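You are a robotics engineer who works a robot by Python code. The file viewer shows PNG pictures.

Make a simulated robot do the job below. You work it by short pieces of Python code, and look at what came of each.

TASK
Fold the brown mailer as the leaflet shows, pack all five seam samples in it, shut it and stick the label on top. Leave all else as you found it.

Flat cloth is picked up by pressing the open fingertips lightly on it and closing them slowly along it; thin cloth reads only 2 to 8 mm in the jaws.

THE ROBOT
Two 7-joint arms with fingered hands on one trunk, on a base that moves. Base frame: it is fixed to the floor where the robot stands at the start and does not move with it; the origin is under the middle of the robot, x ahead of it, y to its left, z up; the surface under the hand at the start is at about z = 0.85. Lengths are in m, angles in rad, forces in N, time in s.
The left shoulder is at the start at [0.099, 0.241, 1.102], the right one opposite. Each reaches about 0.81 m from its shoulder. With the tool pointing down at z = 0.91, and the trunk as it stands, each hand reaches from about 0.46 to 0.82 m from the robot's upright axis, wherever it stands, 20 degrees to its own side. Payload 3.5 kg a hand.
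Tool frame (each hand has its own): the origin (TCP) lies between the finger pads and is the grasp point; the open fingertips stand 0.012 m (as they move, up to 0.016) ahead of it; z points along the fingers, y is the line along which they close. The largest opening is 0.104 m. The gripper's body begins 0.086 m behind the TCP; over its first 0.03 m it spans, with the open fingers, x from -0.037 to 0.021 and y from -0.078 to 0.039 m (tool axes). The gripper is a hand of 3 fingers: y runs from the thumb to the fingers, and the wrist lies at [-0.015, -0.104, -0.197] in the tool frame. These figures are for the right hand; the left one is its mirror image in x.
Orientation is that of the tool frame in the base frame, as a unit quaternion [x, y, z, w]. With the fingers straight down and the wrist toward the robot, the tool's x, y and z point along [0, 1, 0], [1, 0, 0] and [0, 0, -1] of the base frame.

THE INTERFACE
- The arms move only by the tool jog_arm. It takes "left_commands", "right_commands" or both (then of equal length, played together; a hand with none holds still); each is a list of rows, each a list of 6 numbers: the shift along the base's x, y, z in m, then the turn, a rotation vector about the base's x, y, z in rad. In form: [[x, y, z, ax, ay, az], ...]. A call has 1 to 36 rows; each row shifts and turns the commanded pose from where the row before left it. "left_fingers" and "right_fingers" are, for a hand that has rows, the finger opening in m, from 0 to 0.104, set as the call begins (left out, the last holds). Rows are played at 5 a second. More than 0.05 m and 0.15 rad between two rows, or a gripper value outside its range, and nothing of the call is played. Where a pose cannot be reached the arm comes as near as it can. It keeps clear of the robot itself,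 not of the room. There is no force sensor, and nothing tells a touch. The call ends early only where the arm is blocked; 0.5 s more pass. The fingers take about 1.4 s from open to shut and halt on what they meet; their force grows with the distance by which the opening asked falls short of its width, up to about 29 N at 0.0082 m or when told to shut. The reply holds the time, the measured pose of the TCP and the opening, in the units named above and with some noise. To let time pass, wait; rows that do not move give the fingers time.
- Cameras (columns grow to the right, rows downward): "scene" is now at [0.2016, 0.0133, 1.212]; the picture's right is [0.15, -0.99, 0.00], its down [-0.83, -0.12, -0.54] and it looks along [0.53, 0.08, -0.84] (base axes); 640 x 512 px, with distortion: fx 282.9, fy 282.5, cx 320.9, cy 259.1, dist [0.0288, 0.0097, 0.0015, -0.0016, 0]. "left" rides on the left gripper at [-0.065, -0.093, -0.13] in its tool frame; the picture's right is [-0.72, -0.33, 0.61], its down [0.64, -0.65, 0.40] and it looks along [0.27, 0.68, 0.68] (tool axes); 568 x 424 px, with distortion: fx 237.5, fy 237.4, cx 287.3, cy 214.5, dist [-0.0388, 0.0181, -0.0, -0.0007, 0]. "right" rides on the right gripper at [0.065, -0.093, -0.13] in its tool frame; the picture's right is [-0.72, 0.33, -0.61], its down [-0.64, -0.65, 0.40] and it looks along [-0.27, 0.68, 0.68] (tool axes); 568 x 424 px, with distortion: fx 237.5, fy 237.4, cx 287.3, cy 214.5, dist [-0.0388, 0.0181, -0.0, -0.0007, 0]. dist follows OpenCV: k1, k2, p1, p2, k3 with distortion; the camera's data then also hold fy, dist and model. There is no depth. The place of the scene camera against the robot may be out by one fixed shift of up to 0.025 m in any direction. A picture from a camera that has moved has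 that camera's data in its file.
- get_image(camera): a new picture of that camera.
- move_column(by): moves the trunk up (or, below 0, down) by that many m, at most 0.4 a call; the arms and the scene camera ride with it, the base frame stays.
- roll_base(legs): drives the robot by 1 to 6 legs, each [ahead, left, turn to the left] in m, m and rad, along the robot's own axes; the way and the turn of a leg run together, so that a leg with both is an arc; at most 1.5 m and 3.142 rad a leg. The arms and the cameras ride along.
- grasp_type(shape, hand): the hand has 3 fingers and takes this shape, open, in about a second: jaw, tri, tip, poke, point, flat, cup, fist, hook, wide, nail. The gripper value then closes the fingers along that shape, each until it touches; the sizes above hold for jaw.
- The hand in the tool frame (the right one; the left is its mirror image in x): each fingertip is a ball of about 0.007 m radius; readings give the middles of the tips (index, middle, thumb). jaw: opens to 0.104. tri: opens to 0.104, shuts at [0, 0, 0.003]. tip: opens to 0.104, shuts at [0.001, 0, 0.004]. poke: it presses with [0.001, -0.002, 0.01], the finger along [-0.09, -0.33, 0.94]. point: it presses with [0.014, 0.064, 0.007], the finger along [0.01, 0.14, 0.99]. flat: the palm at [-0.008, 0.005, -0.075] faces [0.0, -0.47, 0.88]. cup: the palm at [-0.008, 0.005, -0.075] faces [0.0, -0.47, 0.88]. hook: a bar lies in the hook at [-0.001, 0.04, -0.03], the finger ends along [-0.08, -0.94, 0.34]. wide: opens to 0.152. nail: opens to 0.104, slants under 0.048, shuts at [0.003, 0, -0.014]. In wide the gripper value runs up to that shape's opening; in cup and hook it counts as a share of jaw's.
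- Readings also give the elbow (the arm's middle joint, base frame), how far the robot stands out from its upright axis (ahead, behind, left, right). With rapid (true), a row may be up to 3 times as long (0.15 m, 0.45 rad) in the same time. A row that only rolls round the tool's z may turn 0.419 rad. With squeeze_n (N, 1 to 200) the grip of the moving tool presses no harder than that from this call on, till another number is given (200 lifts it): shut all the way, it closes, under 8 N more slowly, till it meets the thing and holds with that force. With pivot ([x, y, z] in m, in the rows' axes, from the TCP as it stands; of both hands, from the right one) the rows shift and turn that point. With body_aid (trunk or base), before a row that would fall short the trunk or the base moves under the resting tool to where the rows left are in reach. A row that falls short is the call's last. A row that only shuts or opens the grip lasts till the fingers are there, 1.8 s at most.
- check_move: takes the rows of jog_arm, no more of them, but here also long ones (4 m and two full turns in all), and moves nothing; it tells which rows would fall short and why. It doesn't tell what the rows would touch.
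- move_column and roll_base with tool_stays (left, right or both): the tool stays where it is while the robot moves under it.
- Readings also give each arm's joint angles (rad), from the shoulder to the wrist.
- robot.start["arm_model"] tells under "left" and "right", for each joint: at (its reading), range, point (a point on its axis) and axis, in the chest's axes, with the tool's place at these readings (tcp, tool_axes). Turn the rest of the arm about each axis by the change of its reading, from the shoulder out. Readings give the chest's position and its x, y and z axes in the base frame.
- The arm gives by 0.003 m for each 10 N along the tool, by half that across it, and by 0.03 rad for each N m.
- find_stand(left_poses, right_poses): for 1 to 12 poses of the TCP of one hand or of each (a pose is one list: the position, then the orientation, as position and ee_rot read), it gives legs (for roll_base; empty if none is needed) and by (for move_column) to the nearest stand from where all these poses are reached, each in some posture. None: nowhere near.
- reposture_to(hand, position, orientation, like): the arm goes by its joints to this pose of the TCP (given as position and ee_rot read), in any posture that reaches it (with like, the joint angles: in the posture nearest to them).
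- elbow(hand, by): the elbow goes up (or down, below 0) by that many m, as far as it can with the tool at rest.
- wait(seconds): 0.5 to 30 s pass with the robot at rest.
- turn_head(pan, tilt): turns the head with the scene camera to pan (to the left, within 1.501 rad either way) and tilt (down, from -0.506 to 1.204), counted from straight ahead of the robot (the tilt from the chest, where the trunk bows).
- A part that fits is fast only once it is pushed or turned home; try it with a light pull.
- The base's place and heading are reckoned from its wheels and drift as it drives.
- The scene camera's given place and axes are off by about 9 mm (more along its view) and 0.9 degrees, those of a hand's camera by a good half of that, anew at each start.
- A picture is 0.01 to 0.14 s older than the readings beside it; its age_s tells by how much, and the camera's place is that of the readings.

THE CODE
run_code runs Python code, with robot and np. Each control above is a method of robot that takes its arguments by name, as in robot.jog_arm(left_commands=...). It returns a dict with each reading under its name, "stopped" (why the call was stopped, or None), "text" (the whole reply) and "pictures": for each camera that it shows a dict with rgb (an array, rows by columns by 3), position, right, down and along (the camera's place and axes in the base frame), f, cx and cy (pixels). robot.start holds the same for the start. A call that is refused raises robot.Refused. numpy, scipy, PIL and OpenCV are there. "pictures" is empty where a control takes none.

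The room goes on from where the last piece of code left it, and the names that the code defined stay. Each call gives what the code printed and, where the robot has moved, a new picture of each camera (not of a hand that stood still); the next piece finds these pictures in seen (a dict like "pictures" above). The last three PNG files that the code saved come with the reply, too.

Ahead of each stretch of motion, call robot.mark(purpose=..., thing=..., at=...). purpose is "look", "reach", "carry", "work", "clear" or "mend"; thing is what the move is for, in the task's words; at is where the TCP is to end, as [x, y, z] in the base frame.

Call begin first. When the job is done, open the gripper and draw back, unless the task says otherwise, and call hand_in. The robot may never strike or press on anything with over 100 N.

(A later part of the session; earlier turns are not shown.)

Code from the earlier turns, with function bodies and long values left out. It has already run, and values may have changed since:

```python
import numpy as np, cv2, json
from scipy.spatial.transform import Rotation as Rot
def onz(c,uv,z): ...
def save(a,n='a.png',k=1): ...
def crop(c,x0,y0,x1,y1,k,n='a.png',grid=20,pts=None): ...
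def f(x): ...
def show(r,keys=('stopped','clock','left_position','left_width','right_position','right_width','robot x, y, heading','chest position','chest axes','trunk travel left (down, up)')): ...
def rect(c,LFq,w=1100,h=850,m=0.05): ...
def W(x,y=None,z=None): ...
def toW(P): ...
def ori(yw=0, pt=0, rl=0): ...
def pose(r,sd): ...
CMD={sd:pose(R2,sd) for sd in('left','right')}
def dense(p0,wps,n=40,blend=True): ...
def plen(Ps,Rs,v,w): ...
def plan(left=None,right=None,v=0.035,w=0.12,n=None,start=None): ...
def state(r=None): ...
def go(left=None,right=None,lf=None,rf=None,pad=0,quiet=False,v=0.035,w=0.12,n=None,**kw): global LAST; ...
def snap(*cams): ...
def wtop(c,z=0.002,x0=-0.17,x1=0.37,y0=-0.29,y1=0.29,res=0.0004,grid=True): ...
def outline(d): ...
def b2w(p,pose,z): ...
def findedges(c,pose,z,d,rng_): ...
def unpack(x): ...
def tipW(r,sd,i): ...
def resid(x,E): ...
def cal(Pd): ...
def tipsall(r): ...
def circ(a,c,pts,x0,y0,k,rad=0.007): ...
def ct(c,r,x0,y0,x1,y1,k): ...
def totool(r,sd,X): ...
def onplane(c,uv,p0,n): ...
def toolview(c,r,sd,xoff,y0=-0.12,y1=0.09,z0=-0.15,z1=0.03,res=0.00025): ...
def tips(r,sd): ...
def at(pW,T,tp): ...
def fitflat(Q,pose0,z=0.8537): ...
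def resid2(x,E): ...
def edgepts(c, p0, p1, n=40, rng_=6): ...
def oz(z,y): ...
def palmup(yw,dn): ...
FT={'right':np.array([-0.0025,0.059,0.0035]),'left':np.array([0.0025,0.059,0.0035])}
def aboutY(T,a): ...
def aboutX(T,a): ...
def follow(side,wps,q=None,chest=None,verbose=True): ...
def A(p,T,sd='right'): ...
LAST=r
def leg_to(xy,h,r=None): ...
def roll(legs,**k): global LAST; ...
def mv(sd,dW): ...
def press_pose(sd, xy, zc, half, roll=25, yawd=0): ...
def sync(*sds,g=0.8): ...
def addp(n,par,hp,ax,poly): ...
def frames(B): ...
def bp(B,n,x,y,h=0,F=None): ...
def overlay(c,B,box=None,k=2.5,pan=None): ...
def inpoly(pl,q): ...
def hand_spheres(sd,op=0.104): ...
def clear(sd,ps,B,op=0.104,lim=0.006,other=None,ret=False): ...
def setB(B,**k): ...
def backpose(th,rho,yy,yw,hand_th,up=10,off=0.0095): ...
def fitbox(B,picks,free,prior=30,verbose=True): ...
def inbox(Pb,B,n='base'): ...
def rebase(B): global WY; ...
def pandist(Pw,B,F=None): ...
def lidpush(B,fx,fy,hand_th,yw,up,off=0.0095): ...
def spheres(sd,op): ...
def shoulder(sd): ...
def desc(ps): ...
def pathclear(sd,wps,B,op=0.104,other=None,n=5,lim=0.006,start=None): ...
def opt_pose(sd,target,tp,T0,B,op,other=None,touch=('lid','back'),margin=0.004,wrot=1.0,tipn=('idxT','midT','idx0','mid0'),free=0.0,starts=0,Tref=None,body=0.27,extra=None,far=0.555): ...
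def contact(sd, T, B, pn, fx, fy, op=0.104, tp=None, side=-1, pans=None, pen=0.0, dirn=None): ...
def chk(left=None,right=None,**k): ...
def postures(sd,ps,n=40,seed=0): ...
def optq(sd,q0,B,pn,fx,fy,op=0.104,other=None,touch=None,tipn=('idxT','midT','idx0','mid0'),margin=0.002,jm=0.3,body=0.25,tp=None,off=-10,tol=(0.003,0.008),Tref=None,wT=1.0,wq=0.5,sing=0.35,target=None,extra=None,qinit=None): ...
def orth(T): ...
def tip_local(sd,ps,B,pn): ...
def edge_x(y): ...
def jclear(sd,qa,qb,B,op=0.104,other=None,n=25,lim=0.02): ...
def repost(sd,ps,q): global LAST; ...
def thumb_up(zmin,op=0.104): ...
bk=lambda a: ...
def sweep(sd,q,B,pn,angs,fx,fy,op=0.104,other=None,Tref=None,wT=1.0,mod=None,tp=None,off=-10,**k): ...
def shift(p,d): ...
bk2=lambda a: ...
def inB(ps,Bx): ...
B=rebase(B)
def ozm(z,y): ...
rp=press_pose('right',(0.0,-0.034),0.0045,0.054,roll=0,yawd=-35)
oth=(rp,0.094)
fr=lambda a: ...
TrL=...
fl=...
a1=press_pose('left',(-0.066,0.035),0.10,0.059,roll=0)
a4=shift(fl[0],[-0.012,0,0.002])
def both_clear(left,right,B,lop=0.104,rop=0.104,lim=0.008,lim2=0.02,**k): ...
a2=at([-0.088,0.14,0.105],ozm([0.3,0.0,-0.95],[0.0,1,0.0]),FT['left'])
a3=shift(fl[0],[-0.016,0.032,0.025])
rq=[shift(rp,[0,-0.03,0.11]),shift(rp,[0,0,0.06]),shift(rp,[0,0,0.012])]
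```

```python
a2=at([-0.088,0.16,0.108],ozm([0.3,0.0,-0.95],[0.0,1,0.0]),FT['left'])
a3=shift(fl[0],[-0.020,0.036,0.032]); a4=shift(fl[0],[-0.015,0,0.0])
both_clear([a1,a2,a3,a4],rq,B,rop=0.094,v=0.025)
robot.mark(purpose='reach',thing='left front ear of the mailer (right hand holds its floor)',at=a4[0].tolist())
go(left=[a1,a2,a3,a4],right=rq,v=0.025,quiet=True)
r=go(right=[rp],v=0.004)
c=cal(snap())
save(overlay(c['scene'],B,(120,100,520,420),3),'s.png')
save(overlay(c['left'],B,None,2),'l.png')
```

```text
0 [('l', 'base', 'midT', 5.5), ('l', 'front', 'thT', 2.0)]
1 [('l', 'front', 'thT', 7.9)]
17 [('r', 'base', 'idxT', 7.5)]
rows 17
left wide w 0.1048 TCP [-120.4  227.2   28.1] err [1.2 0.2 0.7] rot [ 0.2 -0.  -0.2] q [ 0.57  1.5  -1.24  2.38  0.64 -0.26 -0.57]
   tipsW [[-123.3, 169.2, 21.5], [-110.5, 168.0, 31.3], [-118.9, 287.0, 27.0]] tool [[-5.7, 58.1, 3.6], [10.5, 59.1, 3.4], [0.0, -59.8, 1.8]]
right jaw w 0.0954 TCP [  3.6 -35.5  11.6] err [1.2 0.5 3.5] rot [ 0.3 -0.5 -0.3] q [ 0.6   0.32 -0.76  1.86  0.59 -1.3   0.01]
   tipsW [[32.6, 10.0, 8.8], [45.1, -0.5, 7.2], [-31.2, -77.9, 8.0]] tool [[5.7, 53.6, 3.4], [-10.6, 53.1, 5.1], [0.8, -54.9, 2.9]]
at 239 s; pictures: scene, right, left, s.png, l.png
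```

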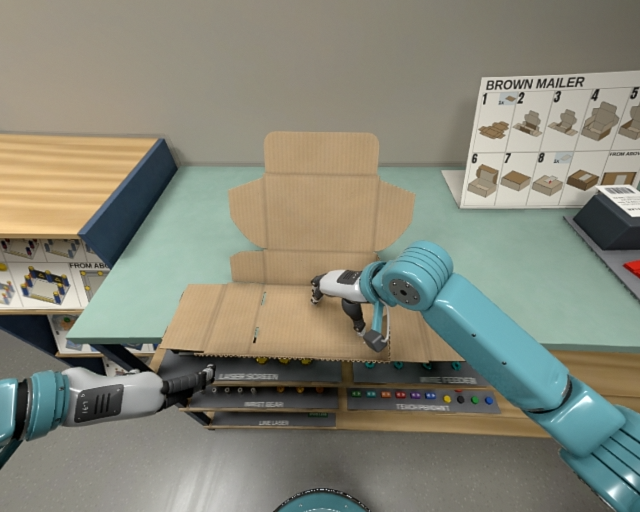

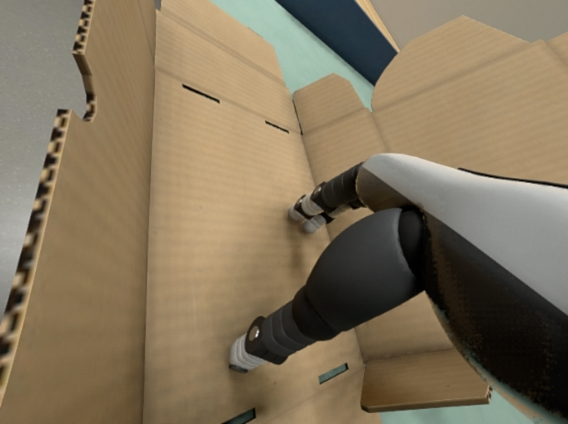

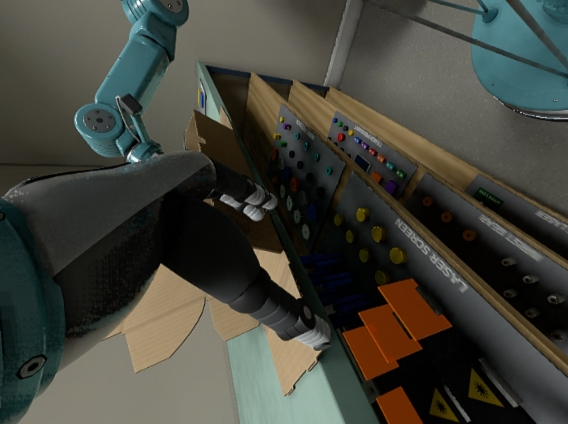

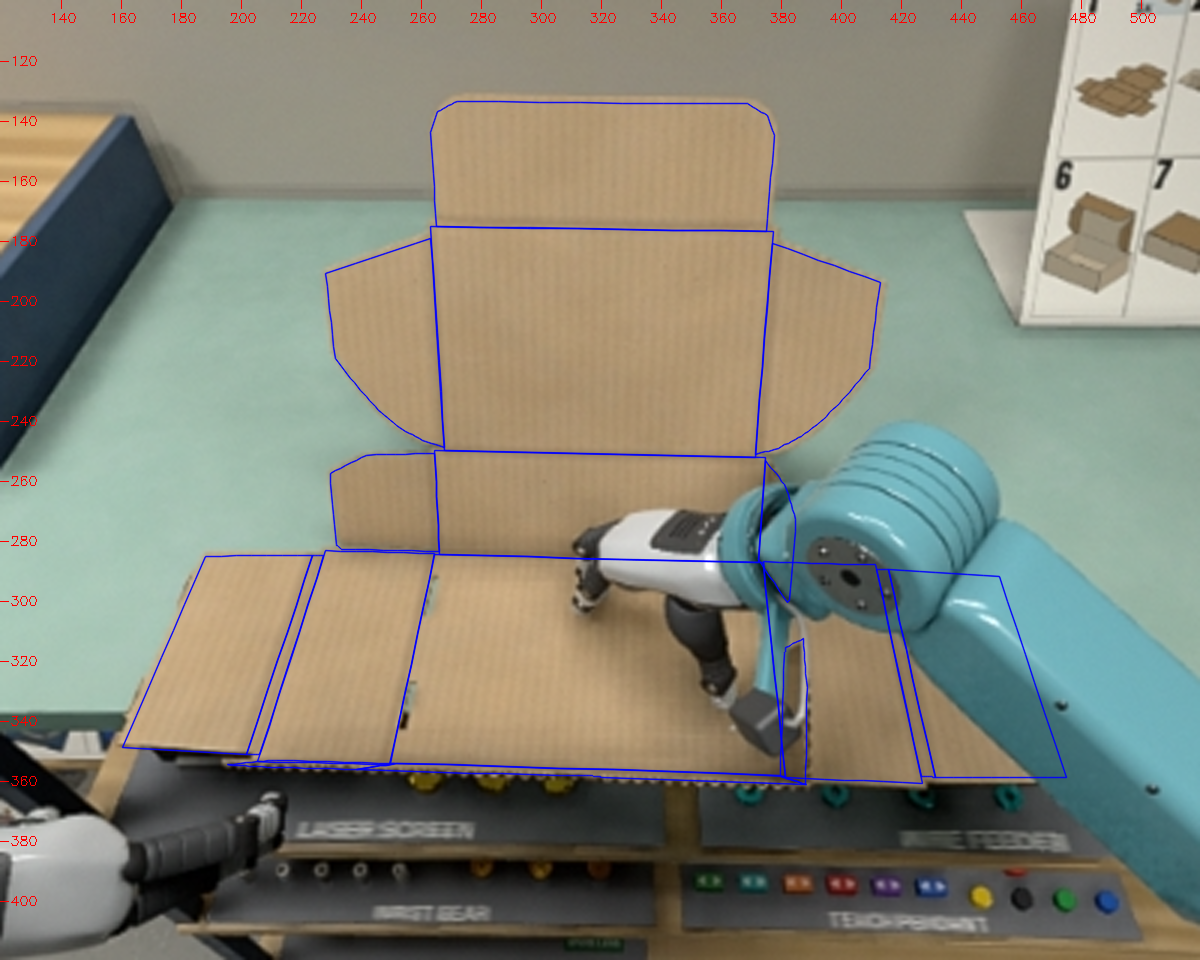

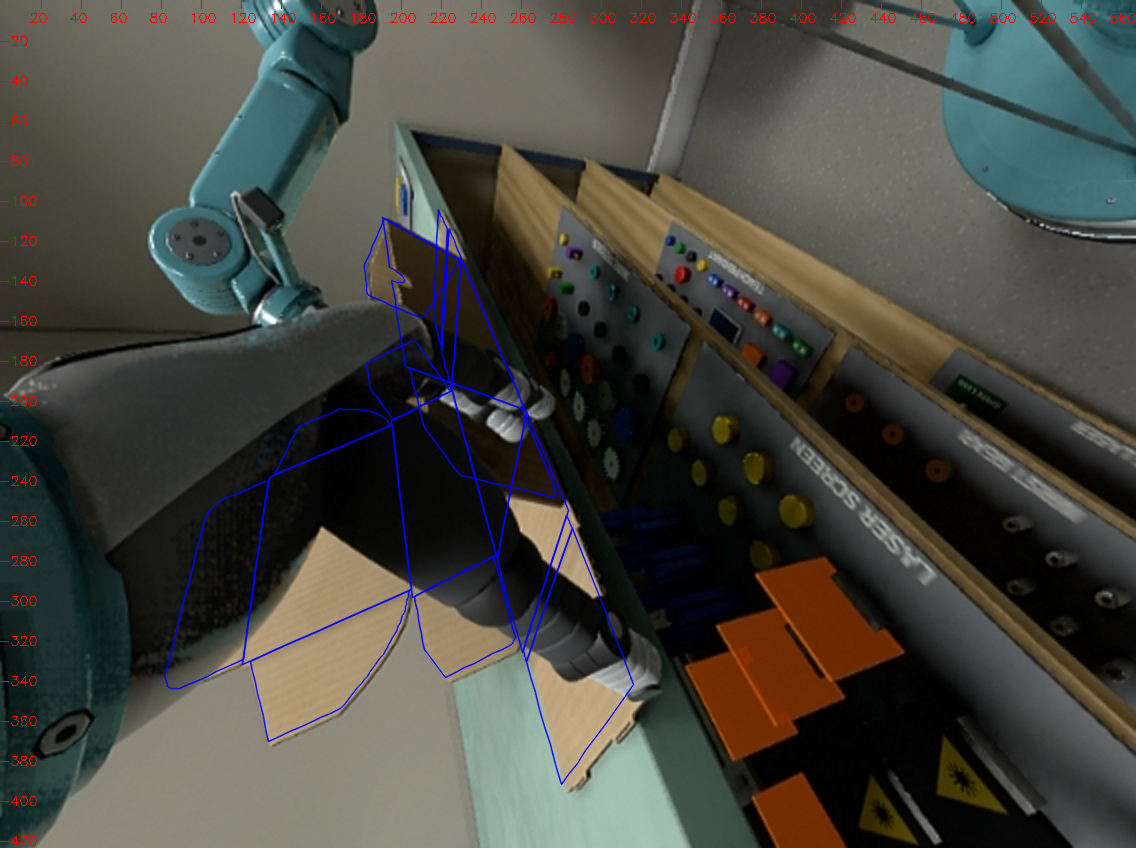

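```python
rp=shift(rp,[0,0,-0.002]); oth=(rp,0.094)
robot.mark(purpose='work',thing='left front ear of the mailer',at=fl[-1][0].tolist())
go(left=[fl[0]],right=[rp],v=0.014,quiet=True)
r=go(left=fl[1:4],v=0.014,w=0.1)
c=cal(snap()); B.update(earFL=100,front=88)
save(overlay(c['scene'],B,(120,200,420,420),3.5),'s.png')
save(overlay(c['right'],B,None,2),'r.png')
```

```text
left wide w 0.1049 TCP [-20.2 176.7  29.6] err [1.7 2.6 0.8] rot [-0.2 -0.2 -0.1] q [ 1.03  1.07 -1.31  1.89  1.76 -0.7  -1.25]
   tipsW [[-28.3, 118.8, 31.6], [-11.0, 116.5, 38.0], [-15.7, 235.7, 20.6]] tool [[-5.7, 58.1, 3.6], [12.8, 60.1, 3.0], [0.0, -59.8, 1.8]]
right jaw w 0.0955 TCP [  4.4 -36.1  13.8] err [ 2.  -0.2  7.7] rot [ 0.2 -0.4 -0.1] q [ 0.61  0.32 -0.76  1.86  0.59 -1.31  0.01]
   tipsW [[28.4, 3.6, 7.5], [45.7, -1.0, 9.2], [-24.9, -73.3, 8.2]] tool [[5.9, 46.0, 6.7], [-10.6, 53.1, 5.1], [-0.1, -47.4, 5.2]]
at 243 s; pictures: scene, left, s.png, r.png
```

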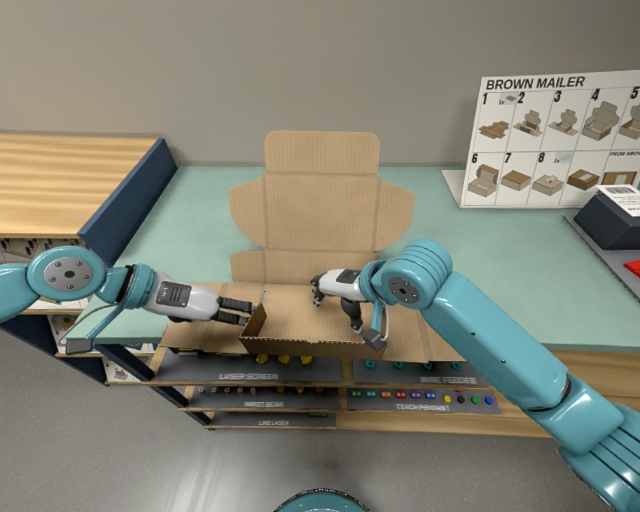

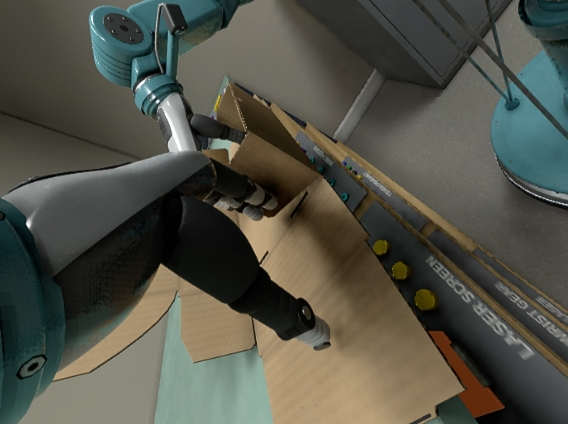

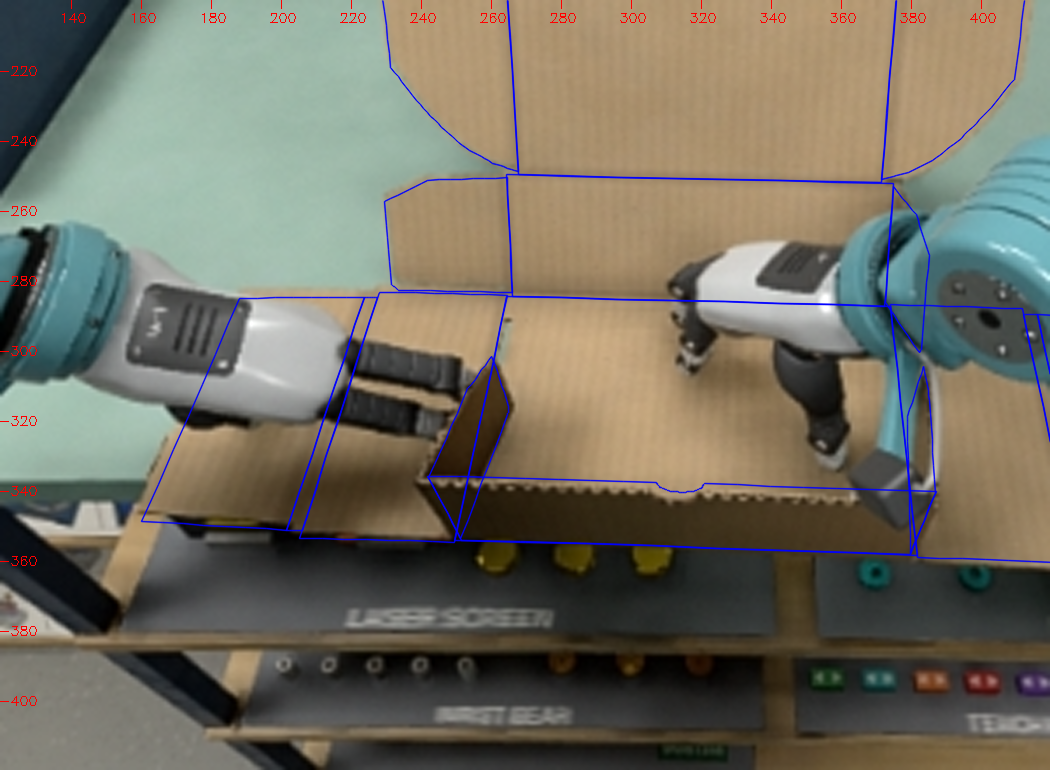

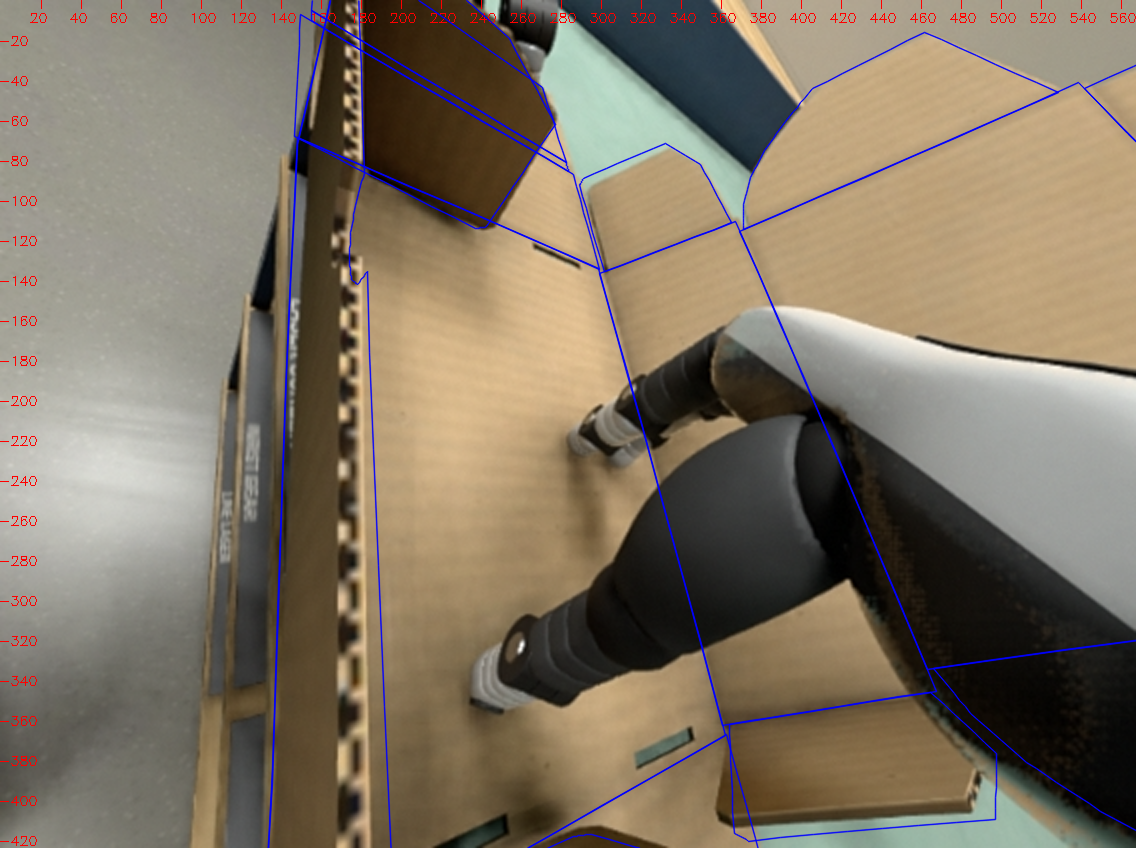

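```python
robot.mark(purpose='work',thing='left front ear of the mailer',at=fl[-1][0].tolist())
r=go(left=fl[4:],v=0.012,w=0.1)
c=cal(snap()); B.update(earFL=150,front=70)
save(overlay(c['scene'],B,(120,200,420,420),3.5),'s.png')
save(overlay(c['right'],B,None,2),'r.png')
save(overlay(c['left'],B,None,2),'l.png')
```

```text
left wide w 0.1042 TCP [-29.6 128.6  31.4] err [ 0.7  2.4 -0.1] rot [-0.   0.1 -0.3] q [ 1.18  0.72 -1.34  1.52  1.96 -1.23 -1.35]
   tipsW [[-55.0, 76.4, 35.7], [-39.9, 69.0, 33.6], [-8.6, 184.0, 23.0]] tool [[-5.2, 57.9, 2.3], [11.6, 59.2, 4.1], [0.0, -59.8, 1.8]]
right jaw w 0.0938 TCP [  3.7 -34.7  13. ] err [1.3 1.3 6.9] rot [ 0.4 -0.8 -0.3] q [ 0.6   0.32 -0.76  1.86  0.59 -1.31  0.01]
   tipsW [[32.2, 11.7, 9.7], [45.1, 0.3, 8.8], [-27.9, -75.6, 9.0]] tool [[6.6, 54.0, 4.1], [-10.6, 53.1, 5.1], [-0.8, -51.7, 3.2]]
at 244 s; pictures: scene, left, s.png, r.png, l.png
```

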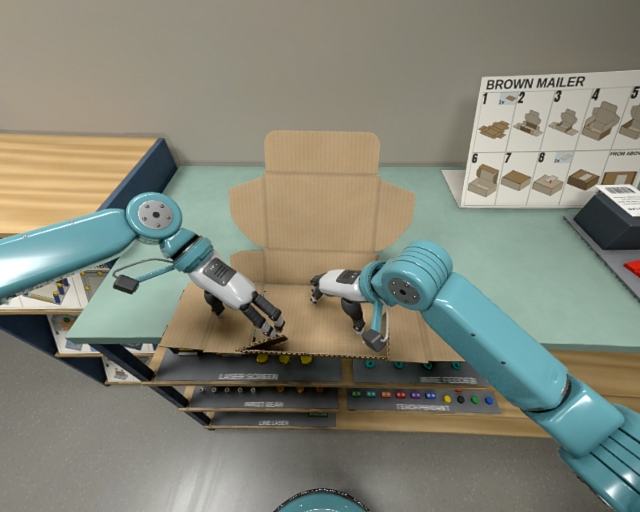

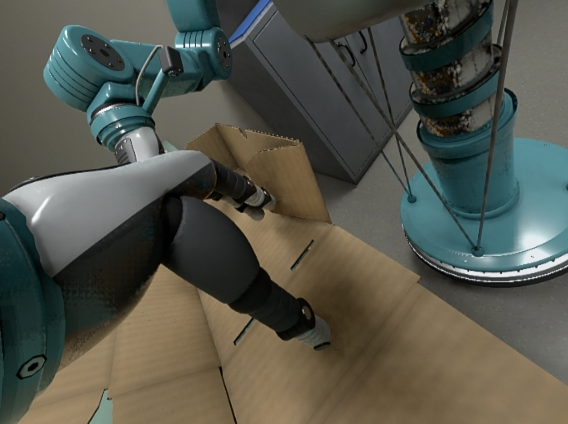

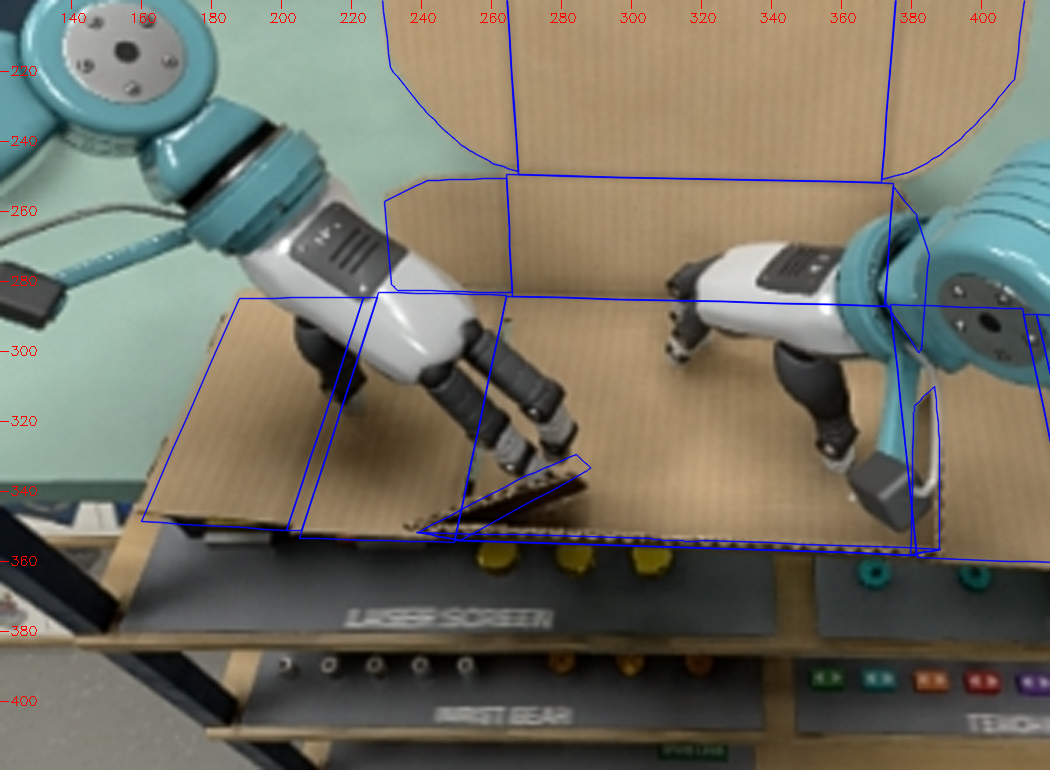

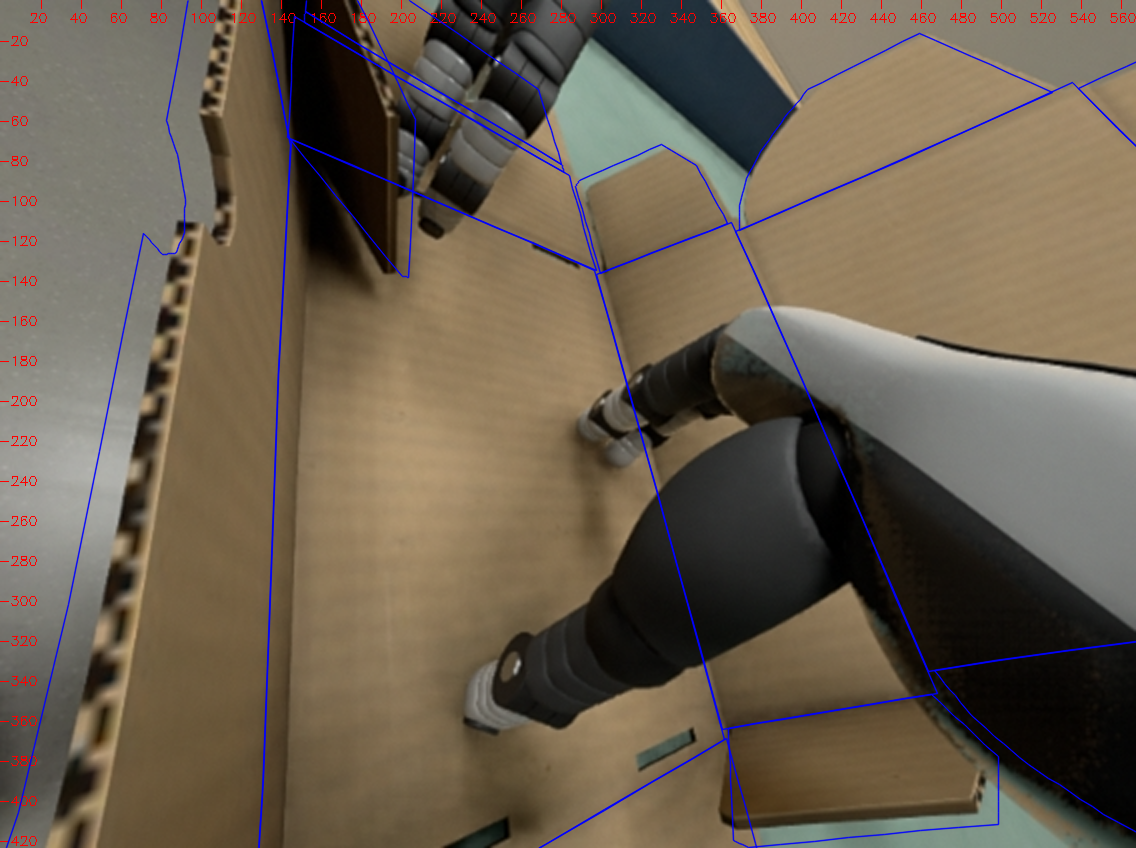

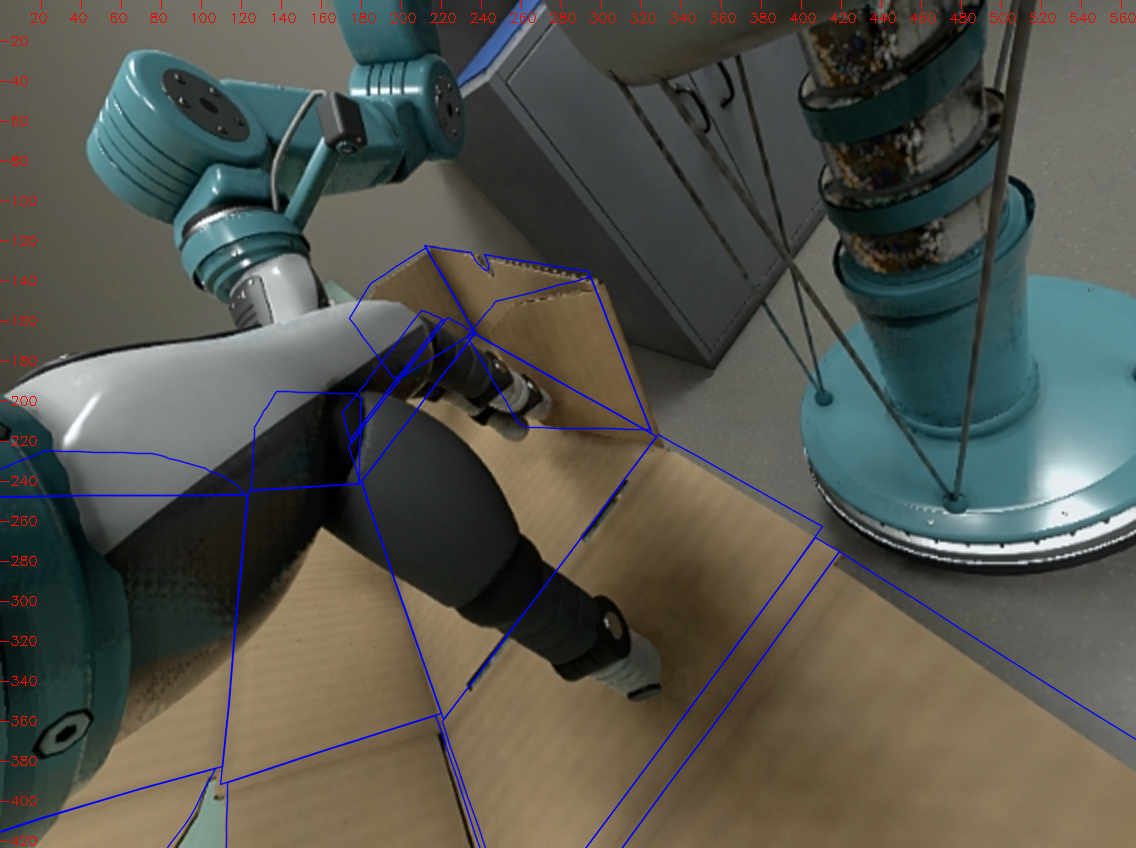

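```python
B.update(x=2,y=3); B=rebase(B); B.update(earFL=88,front=70,back=58)
oth=(pose(LAST,'right'),0.094)
TrB=[ozm([-0.4,0.65,-0.65],[0.8,0.55,0.0]),ozm([-0.3,0.6,-0.7],[0.7,0.65,0.2]),ozm([-0.1,0.4,-0.9],[0.4,0.85,0.25]),ozm([0.1,0.25,-0.95],[0.25,0.93,0.25]),ozm([0.28,0.1,-0.95],[0.33,0.93,0.19]),ozm([0.38,0.0,-0.93],[0.4,0.9,0.16]),ozm([0.44,-0.05,-0.9],[0.43,0.89,0.14])]
bk=lambda a:{'back':np.interp(a,[0,35,70,100,125,150],[60,76,82,80,74,65])}
bl,qe=sweep('left',np.array(LAST['left_joint angles']),B,'earBL',[0,35,70,100,125,140,155],[110,110,108,104,100,97,97],168,other=oth,Tref=TrB,wT=3,wq=0.3,mod=bk,extra=thumb_up(0.02),margin=0.003)
w1=at([-0.012,0.145,0.052],ozm([0.2,0.2,-0.95],[0,1,0.15]),FT['left'])
w2=at([0.045,0.203,0.048],Rot.from_rotvec(0.6*Rot.from_matrix(bl[0][1]@w1[1].T).as_rotvec()).as_matrix()@w1[1],FT['left'])
w3=shift(bl[0],[0.008,0.040,0.004]); w4=shift(bl[0],[0.010,0.004,0.0])
pathclear('left',[w2,w3,w4],B,start=w1,other=oth,n=6); follow('left',[fl[4],fl[3],w1,w2,w3,w4]+bl)
chk(left=[fl[4],fl[3],w1,w2,w3,w4]+bl[:2],v=0.025,w=0.12);
```

```text
0 1.2 ('P', [58.0, 201.0, 48.0], 'z', [-0.59, -0.68, -0.43], 'y', [0.81, -0.51, -0.3]) [ 1.21  0.62 -1.42  0.7   2.49 -1.32 -0.32] [111. 170. -12.] [('earBL', 'idxT', -1.0)]
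35 1.3 ('P', [19.0, 204.0, 35.0], 'z', [-0.46, -0.72, -0.53], 'y', [0.78, -0.61, 0.16]) [ 0.96  0.77 -1.17  0.95  2.56 -1.25 -0.8 ] [110. 168. -14.] [('earBL', 'idxT', -1.3)]
70 0.8 ('P', [11.0, 198.0, 33.0], 'z', [-0.32, -0.32, -0.89], 'y', [0.37, -0.91, 0.2]) [ 1.1   0.82 -1.23  1.23  2.21 -1.19 -1.04] [108. 168. -13.] [('earBL', 'idxT', -1.0)]
100 0.1 ('P', [13.0, 171.0, 32.0], 'z', [0.05, -0.17, -0.98], 'y', [0.17, -0.97, 0.18]) [ 1.06  0.93 -1.23  1.63  1.9  -0.88 -1.07] [104. 168. -11.] [('earBL', 'idxT', 1.7)]
125 0.0 ('P', [12.0, 144.0, 32.0], 'z', [0.26, -0.09, -0.96], 'y', [0.31, -0.93, 0.17]) [ 1.03  0.98 -1.3   1.91  1.32 -0.59 -0.52] [100. 168. -10.] [('earBL', 'midT', -0.5)]
140 0.0 ('P', [16.0, 130.0, 31.0], 'z', [0.37, 0.01, -0.93], 'y', [0.41, -0.9, 0.15]) [ 0.85  0.91 -1.15  2.03  0.77 -0.7  -0.13] [ 97. 168. -10.] [('earBL', 'midT', -0.6)]
155 0.0 ('P', [25.0, 118.0, 29.0], 'z', [0.45, 0.1, -0.89], 'y', [0.45, -0.88, 0.13]) [ 0.78  0.82 -1.11  2.06  0.48 -0.83  0.01] [ 97. 168. -11.] [('earBL', 'midT', -0.6)]
2.3 [('earBL', 'idxT', 5.8)]
2.5 [('earBL', 'idxT', 4.2)]
2.7 [('earBL', 'idxT', 4.8)]
2.8 [('earBL', 'idxT', 5.4)]
[ 1.08  0.93 -1.3   1.75  1.87 -0.92 -1.27] 0.0002 elbow [-0.23  0.45  0.26] wrist [-0.02  0.28  0.21]
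[ 1.02  1.07 -1.29  1.9   1.74 -0.71 -1.23] 0.0002 elbow [-0.27  0.48  0.27] wrist [-0.06  0.3   0.21]
[ 1.    1.1  -1.21  1.76  2.01 -0.83 -1.4 ] 0.0002 elbow [-0.27  0.48  0.28] wrist [-0.04  0.35  0.21]
[ 1.12  0.93 -1.28  1.2   2.3  -1.2  -0.78] 0.0 elbow [-0.23  0.45  0.27] wrist [0.04 0.42 0.19]
[ 1.25  0.45 -1.34  0.2   2.42 -1.6  -0.48] 0.0006 elbow [-0.14  0.33  0.26] wrist [0.1  0.44 0.16]
[ 1.21  0.54 -1.34  0.53  2.42 -1.41 -0.35] 0.0002 elbow [-0.16  0.36  0.25] wrist [0.1  0.4  0.15]
[ 1.18  0.62 -1.34  0.7   2.42 -1.34 -0.3 ] 0.0001 elbow [-0.17  0.38  0.25] wrist [0.09 0.4  0.15]
[ 0.96  0.76 -1.15  0.95  2.55 -1.25 -0.8 ] 0.0 elbow [-0.22  0.42  0.22] wrist [0.03 0.41 0.11]
[ 1.1   0.82 -1.23  1.23  2.21 -1.19 -1.04] 0.0 elbow [-0.21  0.43  0.25] wrist [0.05 0.36 0.18]
[ 1.08  0.93 -1.27  1.63  1.92 -0.86 -1.08] 0.0 elbow [-0.23  0.45  0.26] wrist [-0.    0.31  0.21]
[ 1.09  0.99 -1.38  1.91  1.32 -0.55 -0.51] 0.0 elbow [-0.25  0.46  0.27] wrist [-0.06  0.27  0.21]
[ 0.96  0.94 -1.29  2.03  0.74 -0.65 -0.04] 0.0 elbow [-0.25  0.45  0.24] wrist [-0.09  0.23  0.2 ]
[ 0.88  0.85 -1.24  2.06  0.45 -0.79  0.11] 0.0002 elbow [-0.25  0.43  0.22] wrist [-0.1  0.2  0.2]
every row is in reach
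at 244 s; pictures: scene
```

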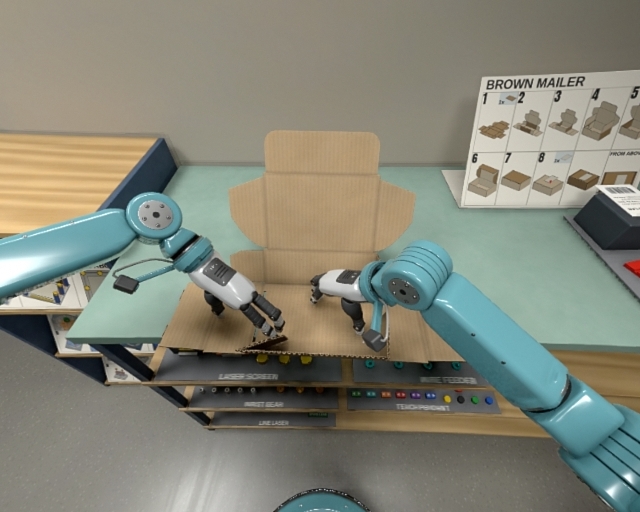

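```python
cs=c['scene']
for uv in [(68,337),(178,166),(105,280)]: print(uv,toW(onz(cs,uv,0.851)).round(3))
for z in (0.95,1.0,1.05):
    print(z,[toW(onz(cs,uv,z)).round(3).tolist() for uv in [(80,234),(163,138)]])
crop(cs,0,110,220,360,4,'s.png');
```

```text
(68, 337) [[-0.052  0.45   0.   ]]
(178, 166) [[0.534 0.469 0.   ]]
(105, 280) [[0.078 0.456 0.   ]]
0.95 [[[0.116, 0.466, 0.099]], [[0.517, 0.466, 0.099]]]
1.0 [[[0.066, 0.404, 0.149]], [[0.416, 0.404, 0.149]]]
1.05 [[[0.016, 0.341, 0.199]], [[0.315, 0.341, 0.199]]]
at 244 s; pictures: s.png
```

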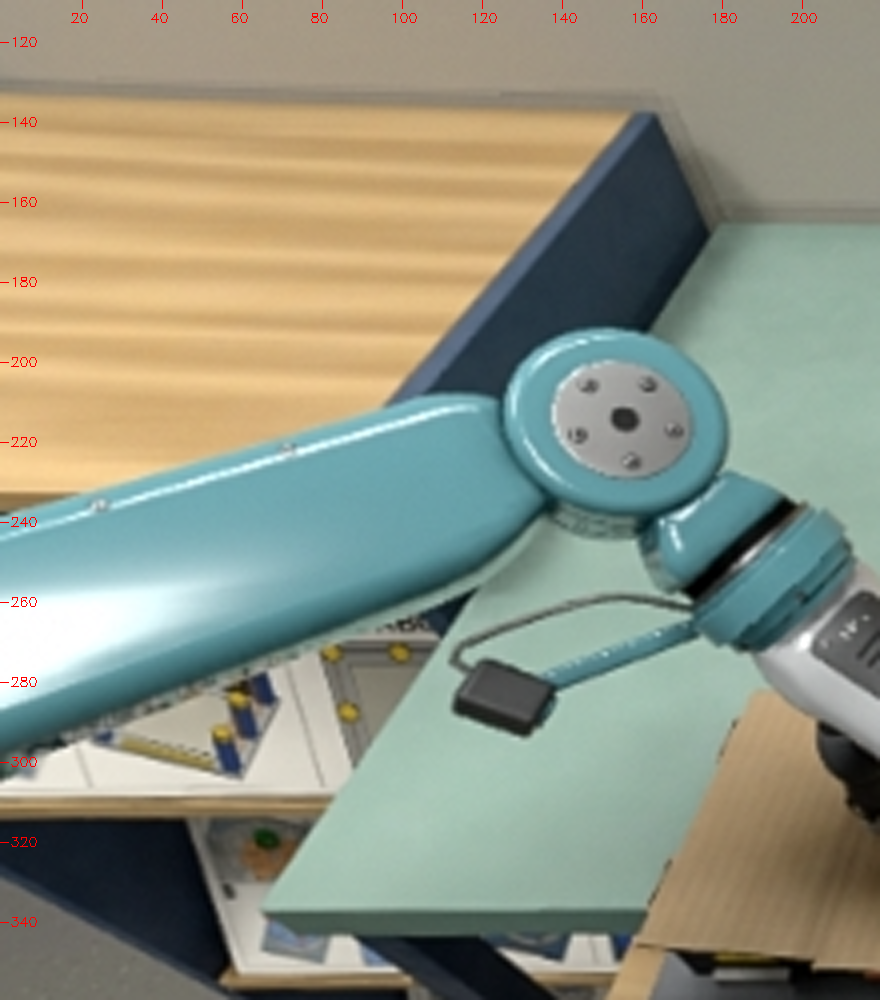

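```python
def ex_l(P,T):
    w=toW(P+T@np.array([0.015,-0.104,-0.197])); return thumb_up(0.02)(P,T)+[max(0,w[0]-0.03)/0.005]
TrB[0]=ozm([-0.3,0.75,-0.6],[0.9,0.35,0.0])
bl,qe=sweep('left',np.array(LAST['left_joint angles']),B,'earBL',[0,35,70,100,125,140,155],[110,110,108,104,100,97,97],168,other=oth,Tref=TrB,wT=3,wq=0.3,mod=bk,extra=ex_l,margin=0.003)
w2=at([0.045,0.203,0.048],Rot.from_rotvec(0.6*Rot.from_matrix(bl[0][1]@w1[1].T).as_rotvec()).as_matrix()@w1[1],FT['left'])
w3=shift(bl[0],[0.010,0.038,0.004]); w4=shift(bl[0],[0.012,0.003,0.0])
pathclear('left',[w2,w3,w4],B,start=w1,other=oth,n=6); follow('left',[fl[4],fl[3],w1,w2,w3,w4]+bl[:2]);
```

```text
0 1.3 ('P', [51.0, 196.0, 40.0], 'z', [-0.39, -0.88, -0.26], 'y', [0.92, -0.35, -0.19]) [ 0.91  0.74 -1.1   0.93  2.56 -1.12 -0.3 ] [110. 173. -12.] [('earBL', 'idxT', -0.5)]
35 1.3 ('P', [19.0, 203.0, 35.0], 'z', [-0.44, -0.72, -0.53], 'y', [0.79, -0.6, 0.16]) [ 0.9   0.77 -1.05  0.99  2.48 -1.23 -0.76] [110. 168. -14.] [('earBL', 'idxT', -1.3)]
70 0.9 ('P', [7.0, 197.0, 33.0], 'z', [-0.28, -0.34, -0.9], 'y', [0.43, -0.88, 0.2]) [ 1.    0.87 -1.11  1.35  2.12 -1.12 -0.94] [108. 169. -13.] [('earBL', 'idxT', -1.0)]
100 0.1 ('P', [13.0, 171.0, 32.0], 'z', [0.05, -0.17, -0.98], 'y', [0.17, -0.97, 0.18]) [ 0.97  0.91 -1.11  1.63  1.83 -0.93 -1.05] [104. 168. -11.] [('earBL', 'idxT', 1.7)]
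125 0.0 ('P', [12.0, 144.0, 32.0], 'z', [0.26, -0.09, -0.96], 'y', [0.31, -0.93, 0.17]) [ 0.92  0.96 -1.16  1.91  1.29 -0.65 -0.54] [100. 168. -10.] [('earBL', 'midT', -0.5)]
140 0.0 ('P', [16.0, 129.0, 31.0], 'z', [0.37, 0.01, -0.93], 'y', [0.41, -0.9, 0.15]) [ 0.76  0.89 -1.05  2.03  0.78 -0.75 -0.19] [ 97. 168. -10.] [('earBL', 'midT', -0.6)]
155 0.0 ('P', [25.0, 118.0, 29.0], 'z', [0.45, 0.1, -0.89], 'y', [0.45, -0.88, 0.13]) [ 0.7   0.79 -1.02  2.06  0.5  -0.86 -0.07] [ 97. 168. -11.] [('earBL', 'midT', -0.6)]
[ 1.08  0.93 -1.3   1.75  1.87 -0.92 -1.27] 0.0002 elbow [-0.23  0.45  0.26] wrist [-0.02  0.28  0.21]
[ 1.02  1.07 -1.29  1.9   1.74 -0.71 -1.23] 0.0002 elbow [-0.27  0.48  0.27] wrist [-0.06  0.3   0.21]
[ 1.    1.1  -1.21  1.76  2.01 -0.83 -1.4 ] 0.0002 elbow [-0.27  0.48  0.28] wrist [-0.04  0.35  0.21]
[ 0.99  0.95 -1.21  1.16  2.51 -1.15 -0.9 ] 0.0 elbow [-0.25  0.45  0.25] wrist [0.01 0.44 0.15]
[ 1.03  0.72 -1.25  0.7   2.7  -1.26 -0.4 ] 0.0002 elbow [-0.2   0.4   0.23] wrist [0.04 0.45 0.1 ]
[ 1.01  0.71 -1.26  0.82  2.69 -1.14 -0.36] 0.0 elbow [-0.21  0.4   0.22] wrist [0.04 0.41 0.1 ]
[ 0.98  0.76 -1.26  0.93  2.7  -1.09 -0.35] 0.0 elbow [-0.22  0.42  0.23] wrist [0.03 0.41 0.1 ]
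[ 0.97  0.79 -1.2   0.99  2.6  -1.2  -0.81] 0.0001 elbow [-0.22  0.42  0.23] wrist [0.03 0.41 0.11]
at 244 s; pictures: none, as the robot has not moved
```

```python
def ex_l(P,T):
    w=toW(P+T@np.array([0.015,-0.104,-0.197])); return thumb_up(0.02)(P,T)+[max(0,w[0]-0.05)/0.005,max(0,0.16-w[2])/0.005]
TrB[0]=ozm([-0.35,0.7,-0.62],[0.9,0.4,0.0])
bl,qe=sweep('left',np.array(LAST['left_joint angles']),B,'earBL',[0,35,70,100,125,140,155],[106,108,108,104,100,97,97],168,other=oth,Tref=TrB,wT=3,wq=0.3,mod=bk,extra=ex_l,margin=0.002,tipn=('idxT','midT','idx0','mid0','idx1'))
w2=at([0.045,0.203,0.048],Rot.from_rotvec(0.6*Rot.from_matrix(bl[0][1]@w1[1].T).as_rotvec()).as_matrix()@w1[1],FT['left'])
w3=shift(bl[0],[0.010,0.034,0.004]); w4=shift(bl[0],[0.012,0.003,0.0])
pathclear('left',[w2,w3,w4],B,start=w1,other=oth,n=6); follow('left',[fl[4],fl[3],w1,w2,w3,w4]+bl[:2]);
```

```text
0 0.8 ('P', [50.0, 193.0, 44.0], 'z', [-0.45, -0.75, -0.49], 'y', [0.89, -0.34, -0.31]) [ 1.1   0.83 -1.31  1.15  2.33 -0.99 -0.05] [106. 172. -11.] [('earBL', 'idx1', -0.9)]
35 1.5 ('P', [17.0, 201.0, 42.0], 'z', [-0.44, -0.62, -0.65], 'y', [0.82, -0.58, 0.0]) [ 1.01  0.9  -1.21  1.26  2.34 -1.01 -0.5 ] [108. 168. -14.] [('earBL', 'idxT', -1.4)]
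70 0.7 ('P', [16.0, 200.0, 33.0], 'z', [-0.21, -0.25, -0.94], 'y', [0.27, -0.94, 0.19]) [ 1.08  0.84 -1.19  1.32  2.1  -1.15 -1.1 ] [108. 168. -12.] [('earBL', 'idxT', -1.1)]
100 0.1 ('P', [9.0, 169.0, 32.0], 'z', [0.06, -0.17, -0.98], 'y', [0.24, -0.95, 0.18]) [ 1.03  0.96 -1.22  1.7   1.82 -0.81 -0.95] [104. 168. -10.] [('earBL', 'idxT', 0.3)]
125 0.0 ('P', [12.0, 144.0, 32.0], 'z', [0.26, -0.09, -0.96], 'y', [0.31, -0.93, 0.17]) [ 0.99  0.98 -1.26  1.91  1.3  -0.61 -0.53] [100. 168. -10.] [('earBL', 'midT', -0.5)]
140 0.0 ('P', [16.0, 130.0, 31.0], 'z', [0.37, 0.01, -0.93], 'y', [0.41, -0.9, 0.15]) [ 0.83  0.91 -1.12  2.03  0.77 -0.71 -0.14] [ 97. 168. -10.] [('earBL', 'midT', -0.6)]
155 0.0 ('P', [25.0, 118.0, 29.0], 'z', [0.45, 0.1, -0.89], 'y', [0.45, -0.88, 0.13]) [ 0.76  0.82 -1.08  2.06  0.48 -0.83 -0.01] [ 97. 168. -11.] [('earBL', 'midT', -0.6)]
[ 1.08  0.93 -1.3   1.75  1.87 -0.92 -1.27] 0.0002 elbow [-0.23  0.45  0.26] wrist [-0.02  0.28  0.21]
[ 1.02  1.07 -1.29  1.9   1.74 -0.71 -1.23] 0.0002 elbow [-0.27  0.48  0.27] wrist [-0.06  0.3   0.21]
[ 1.    1.1  -1.21  1.76  2.01 -0.83 -1.4 ] 0.0002 elbow [-0.27  0.48  0.28] wrist [-0.04  0.35  0.21]
[ 1.07  1.03 -1.27  1.37  2.3  -1.01 -0.7 ] 0.0 elbow [-0.25  0.47  0.28] wrist [0.01 0.42 0.19]
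[ 1.15  0.82 -1.35  0.99  2.41 -1.09 -0.15] 0.0002 elbow [-0.21  0.43  0.26] wrist [0.05 0.42 0.16]
[ 1.15  0.79 -1.37  1.06  2.39 -1.01 -0.1 ] 0.0 elbow [-0.2   0.42  0.26] wrist [0.06 0.39 0.16]
[ 1.14  0.84 -1.38  1.15  2.38 -0.97 -0.07] 0.0 elbow [-0.21  0.43  0.26] wrist [0.04 0.38 0.16]
[ 1.05  0.91 -1.27  1.26  2.38 -1.   -0.52] 0.0001 elbow [-0.23  0.45  0.26] wrist [0.02 0.39 0.16]
at 244 s; pictures: none, as the robot has not moved
```

```python
robot.mark(purpose='reach',thing='left back ear of the mailer',at=w4[0].tolist())
r=go(left=[fl[4],fl[3],w1,w2,w3,w4],v=0.025,w=0.12); print([k for k in r if 'reach' in k])
c=cal(snap())
save(overlay(c['scene'],B,(120,200,420,420),3.5),'s.png')
save(overlay(c['right'],B,None,2),'r.png')
save(overlay(c['left'],B,None,2),'l.png')
```

```text
left wide w 0.1062 TCP [ 64.1 198.5  43.7] err [ 1.9  3.  -0.7] rot [-0.  -0.2 -0.1] q [ 1.15  0.79 -1.37  1.04  2.39 -1.02 -0.11]
   tipsW [[114.5, 173.3, 29.8], [114.2, 182.1, 14.2], [10.0, 217.4, 61.0]] tool [[-6.2, 57.7, 2.9], [11.6, 59.2, 4.1], [0.0, -59.8, 1.8]]
right jaw w 0.0939 TCP [  1.6 -37.8  12.9] err [1.1 1.1 6.8] rot [ 0.4 -0.8 -0.3] q [ 0.6   0.32 -0.76  1.86  0.59 -1.3   0.01]
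   tipsW [[30.1, 8.5, 9.6], [43.0, -2.9, 8.7], [-30.4, -79.7, 8.9]] tool [[6.6, 54.0, 4.1], [-10.6, 53.1, 5.1], [-1.1, -52.7, 3.2]]
[]
at 249 s; pictures: scene, left, s.png, r.png, l.png
```

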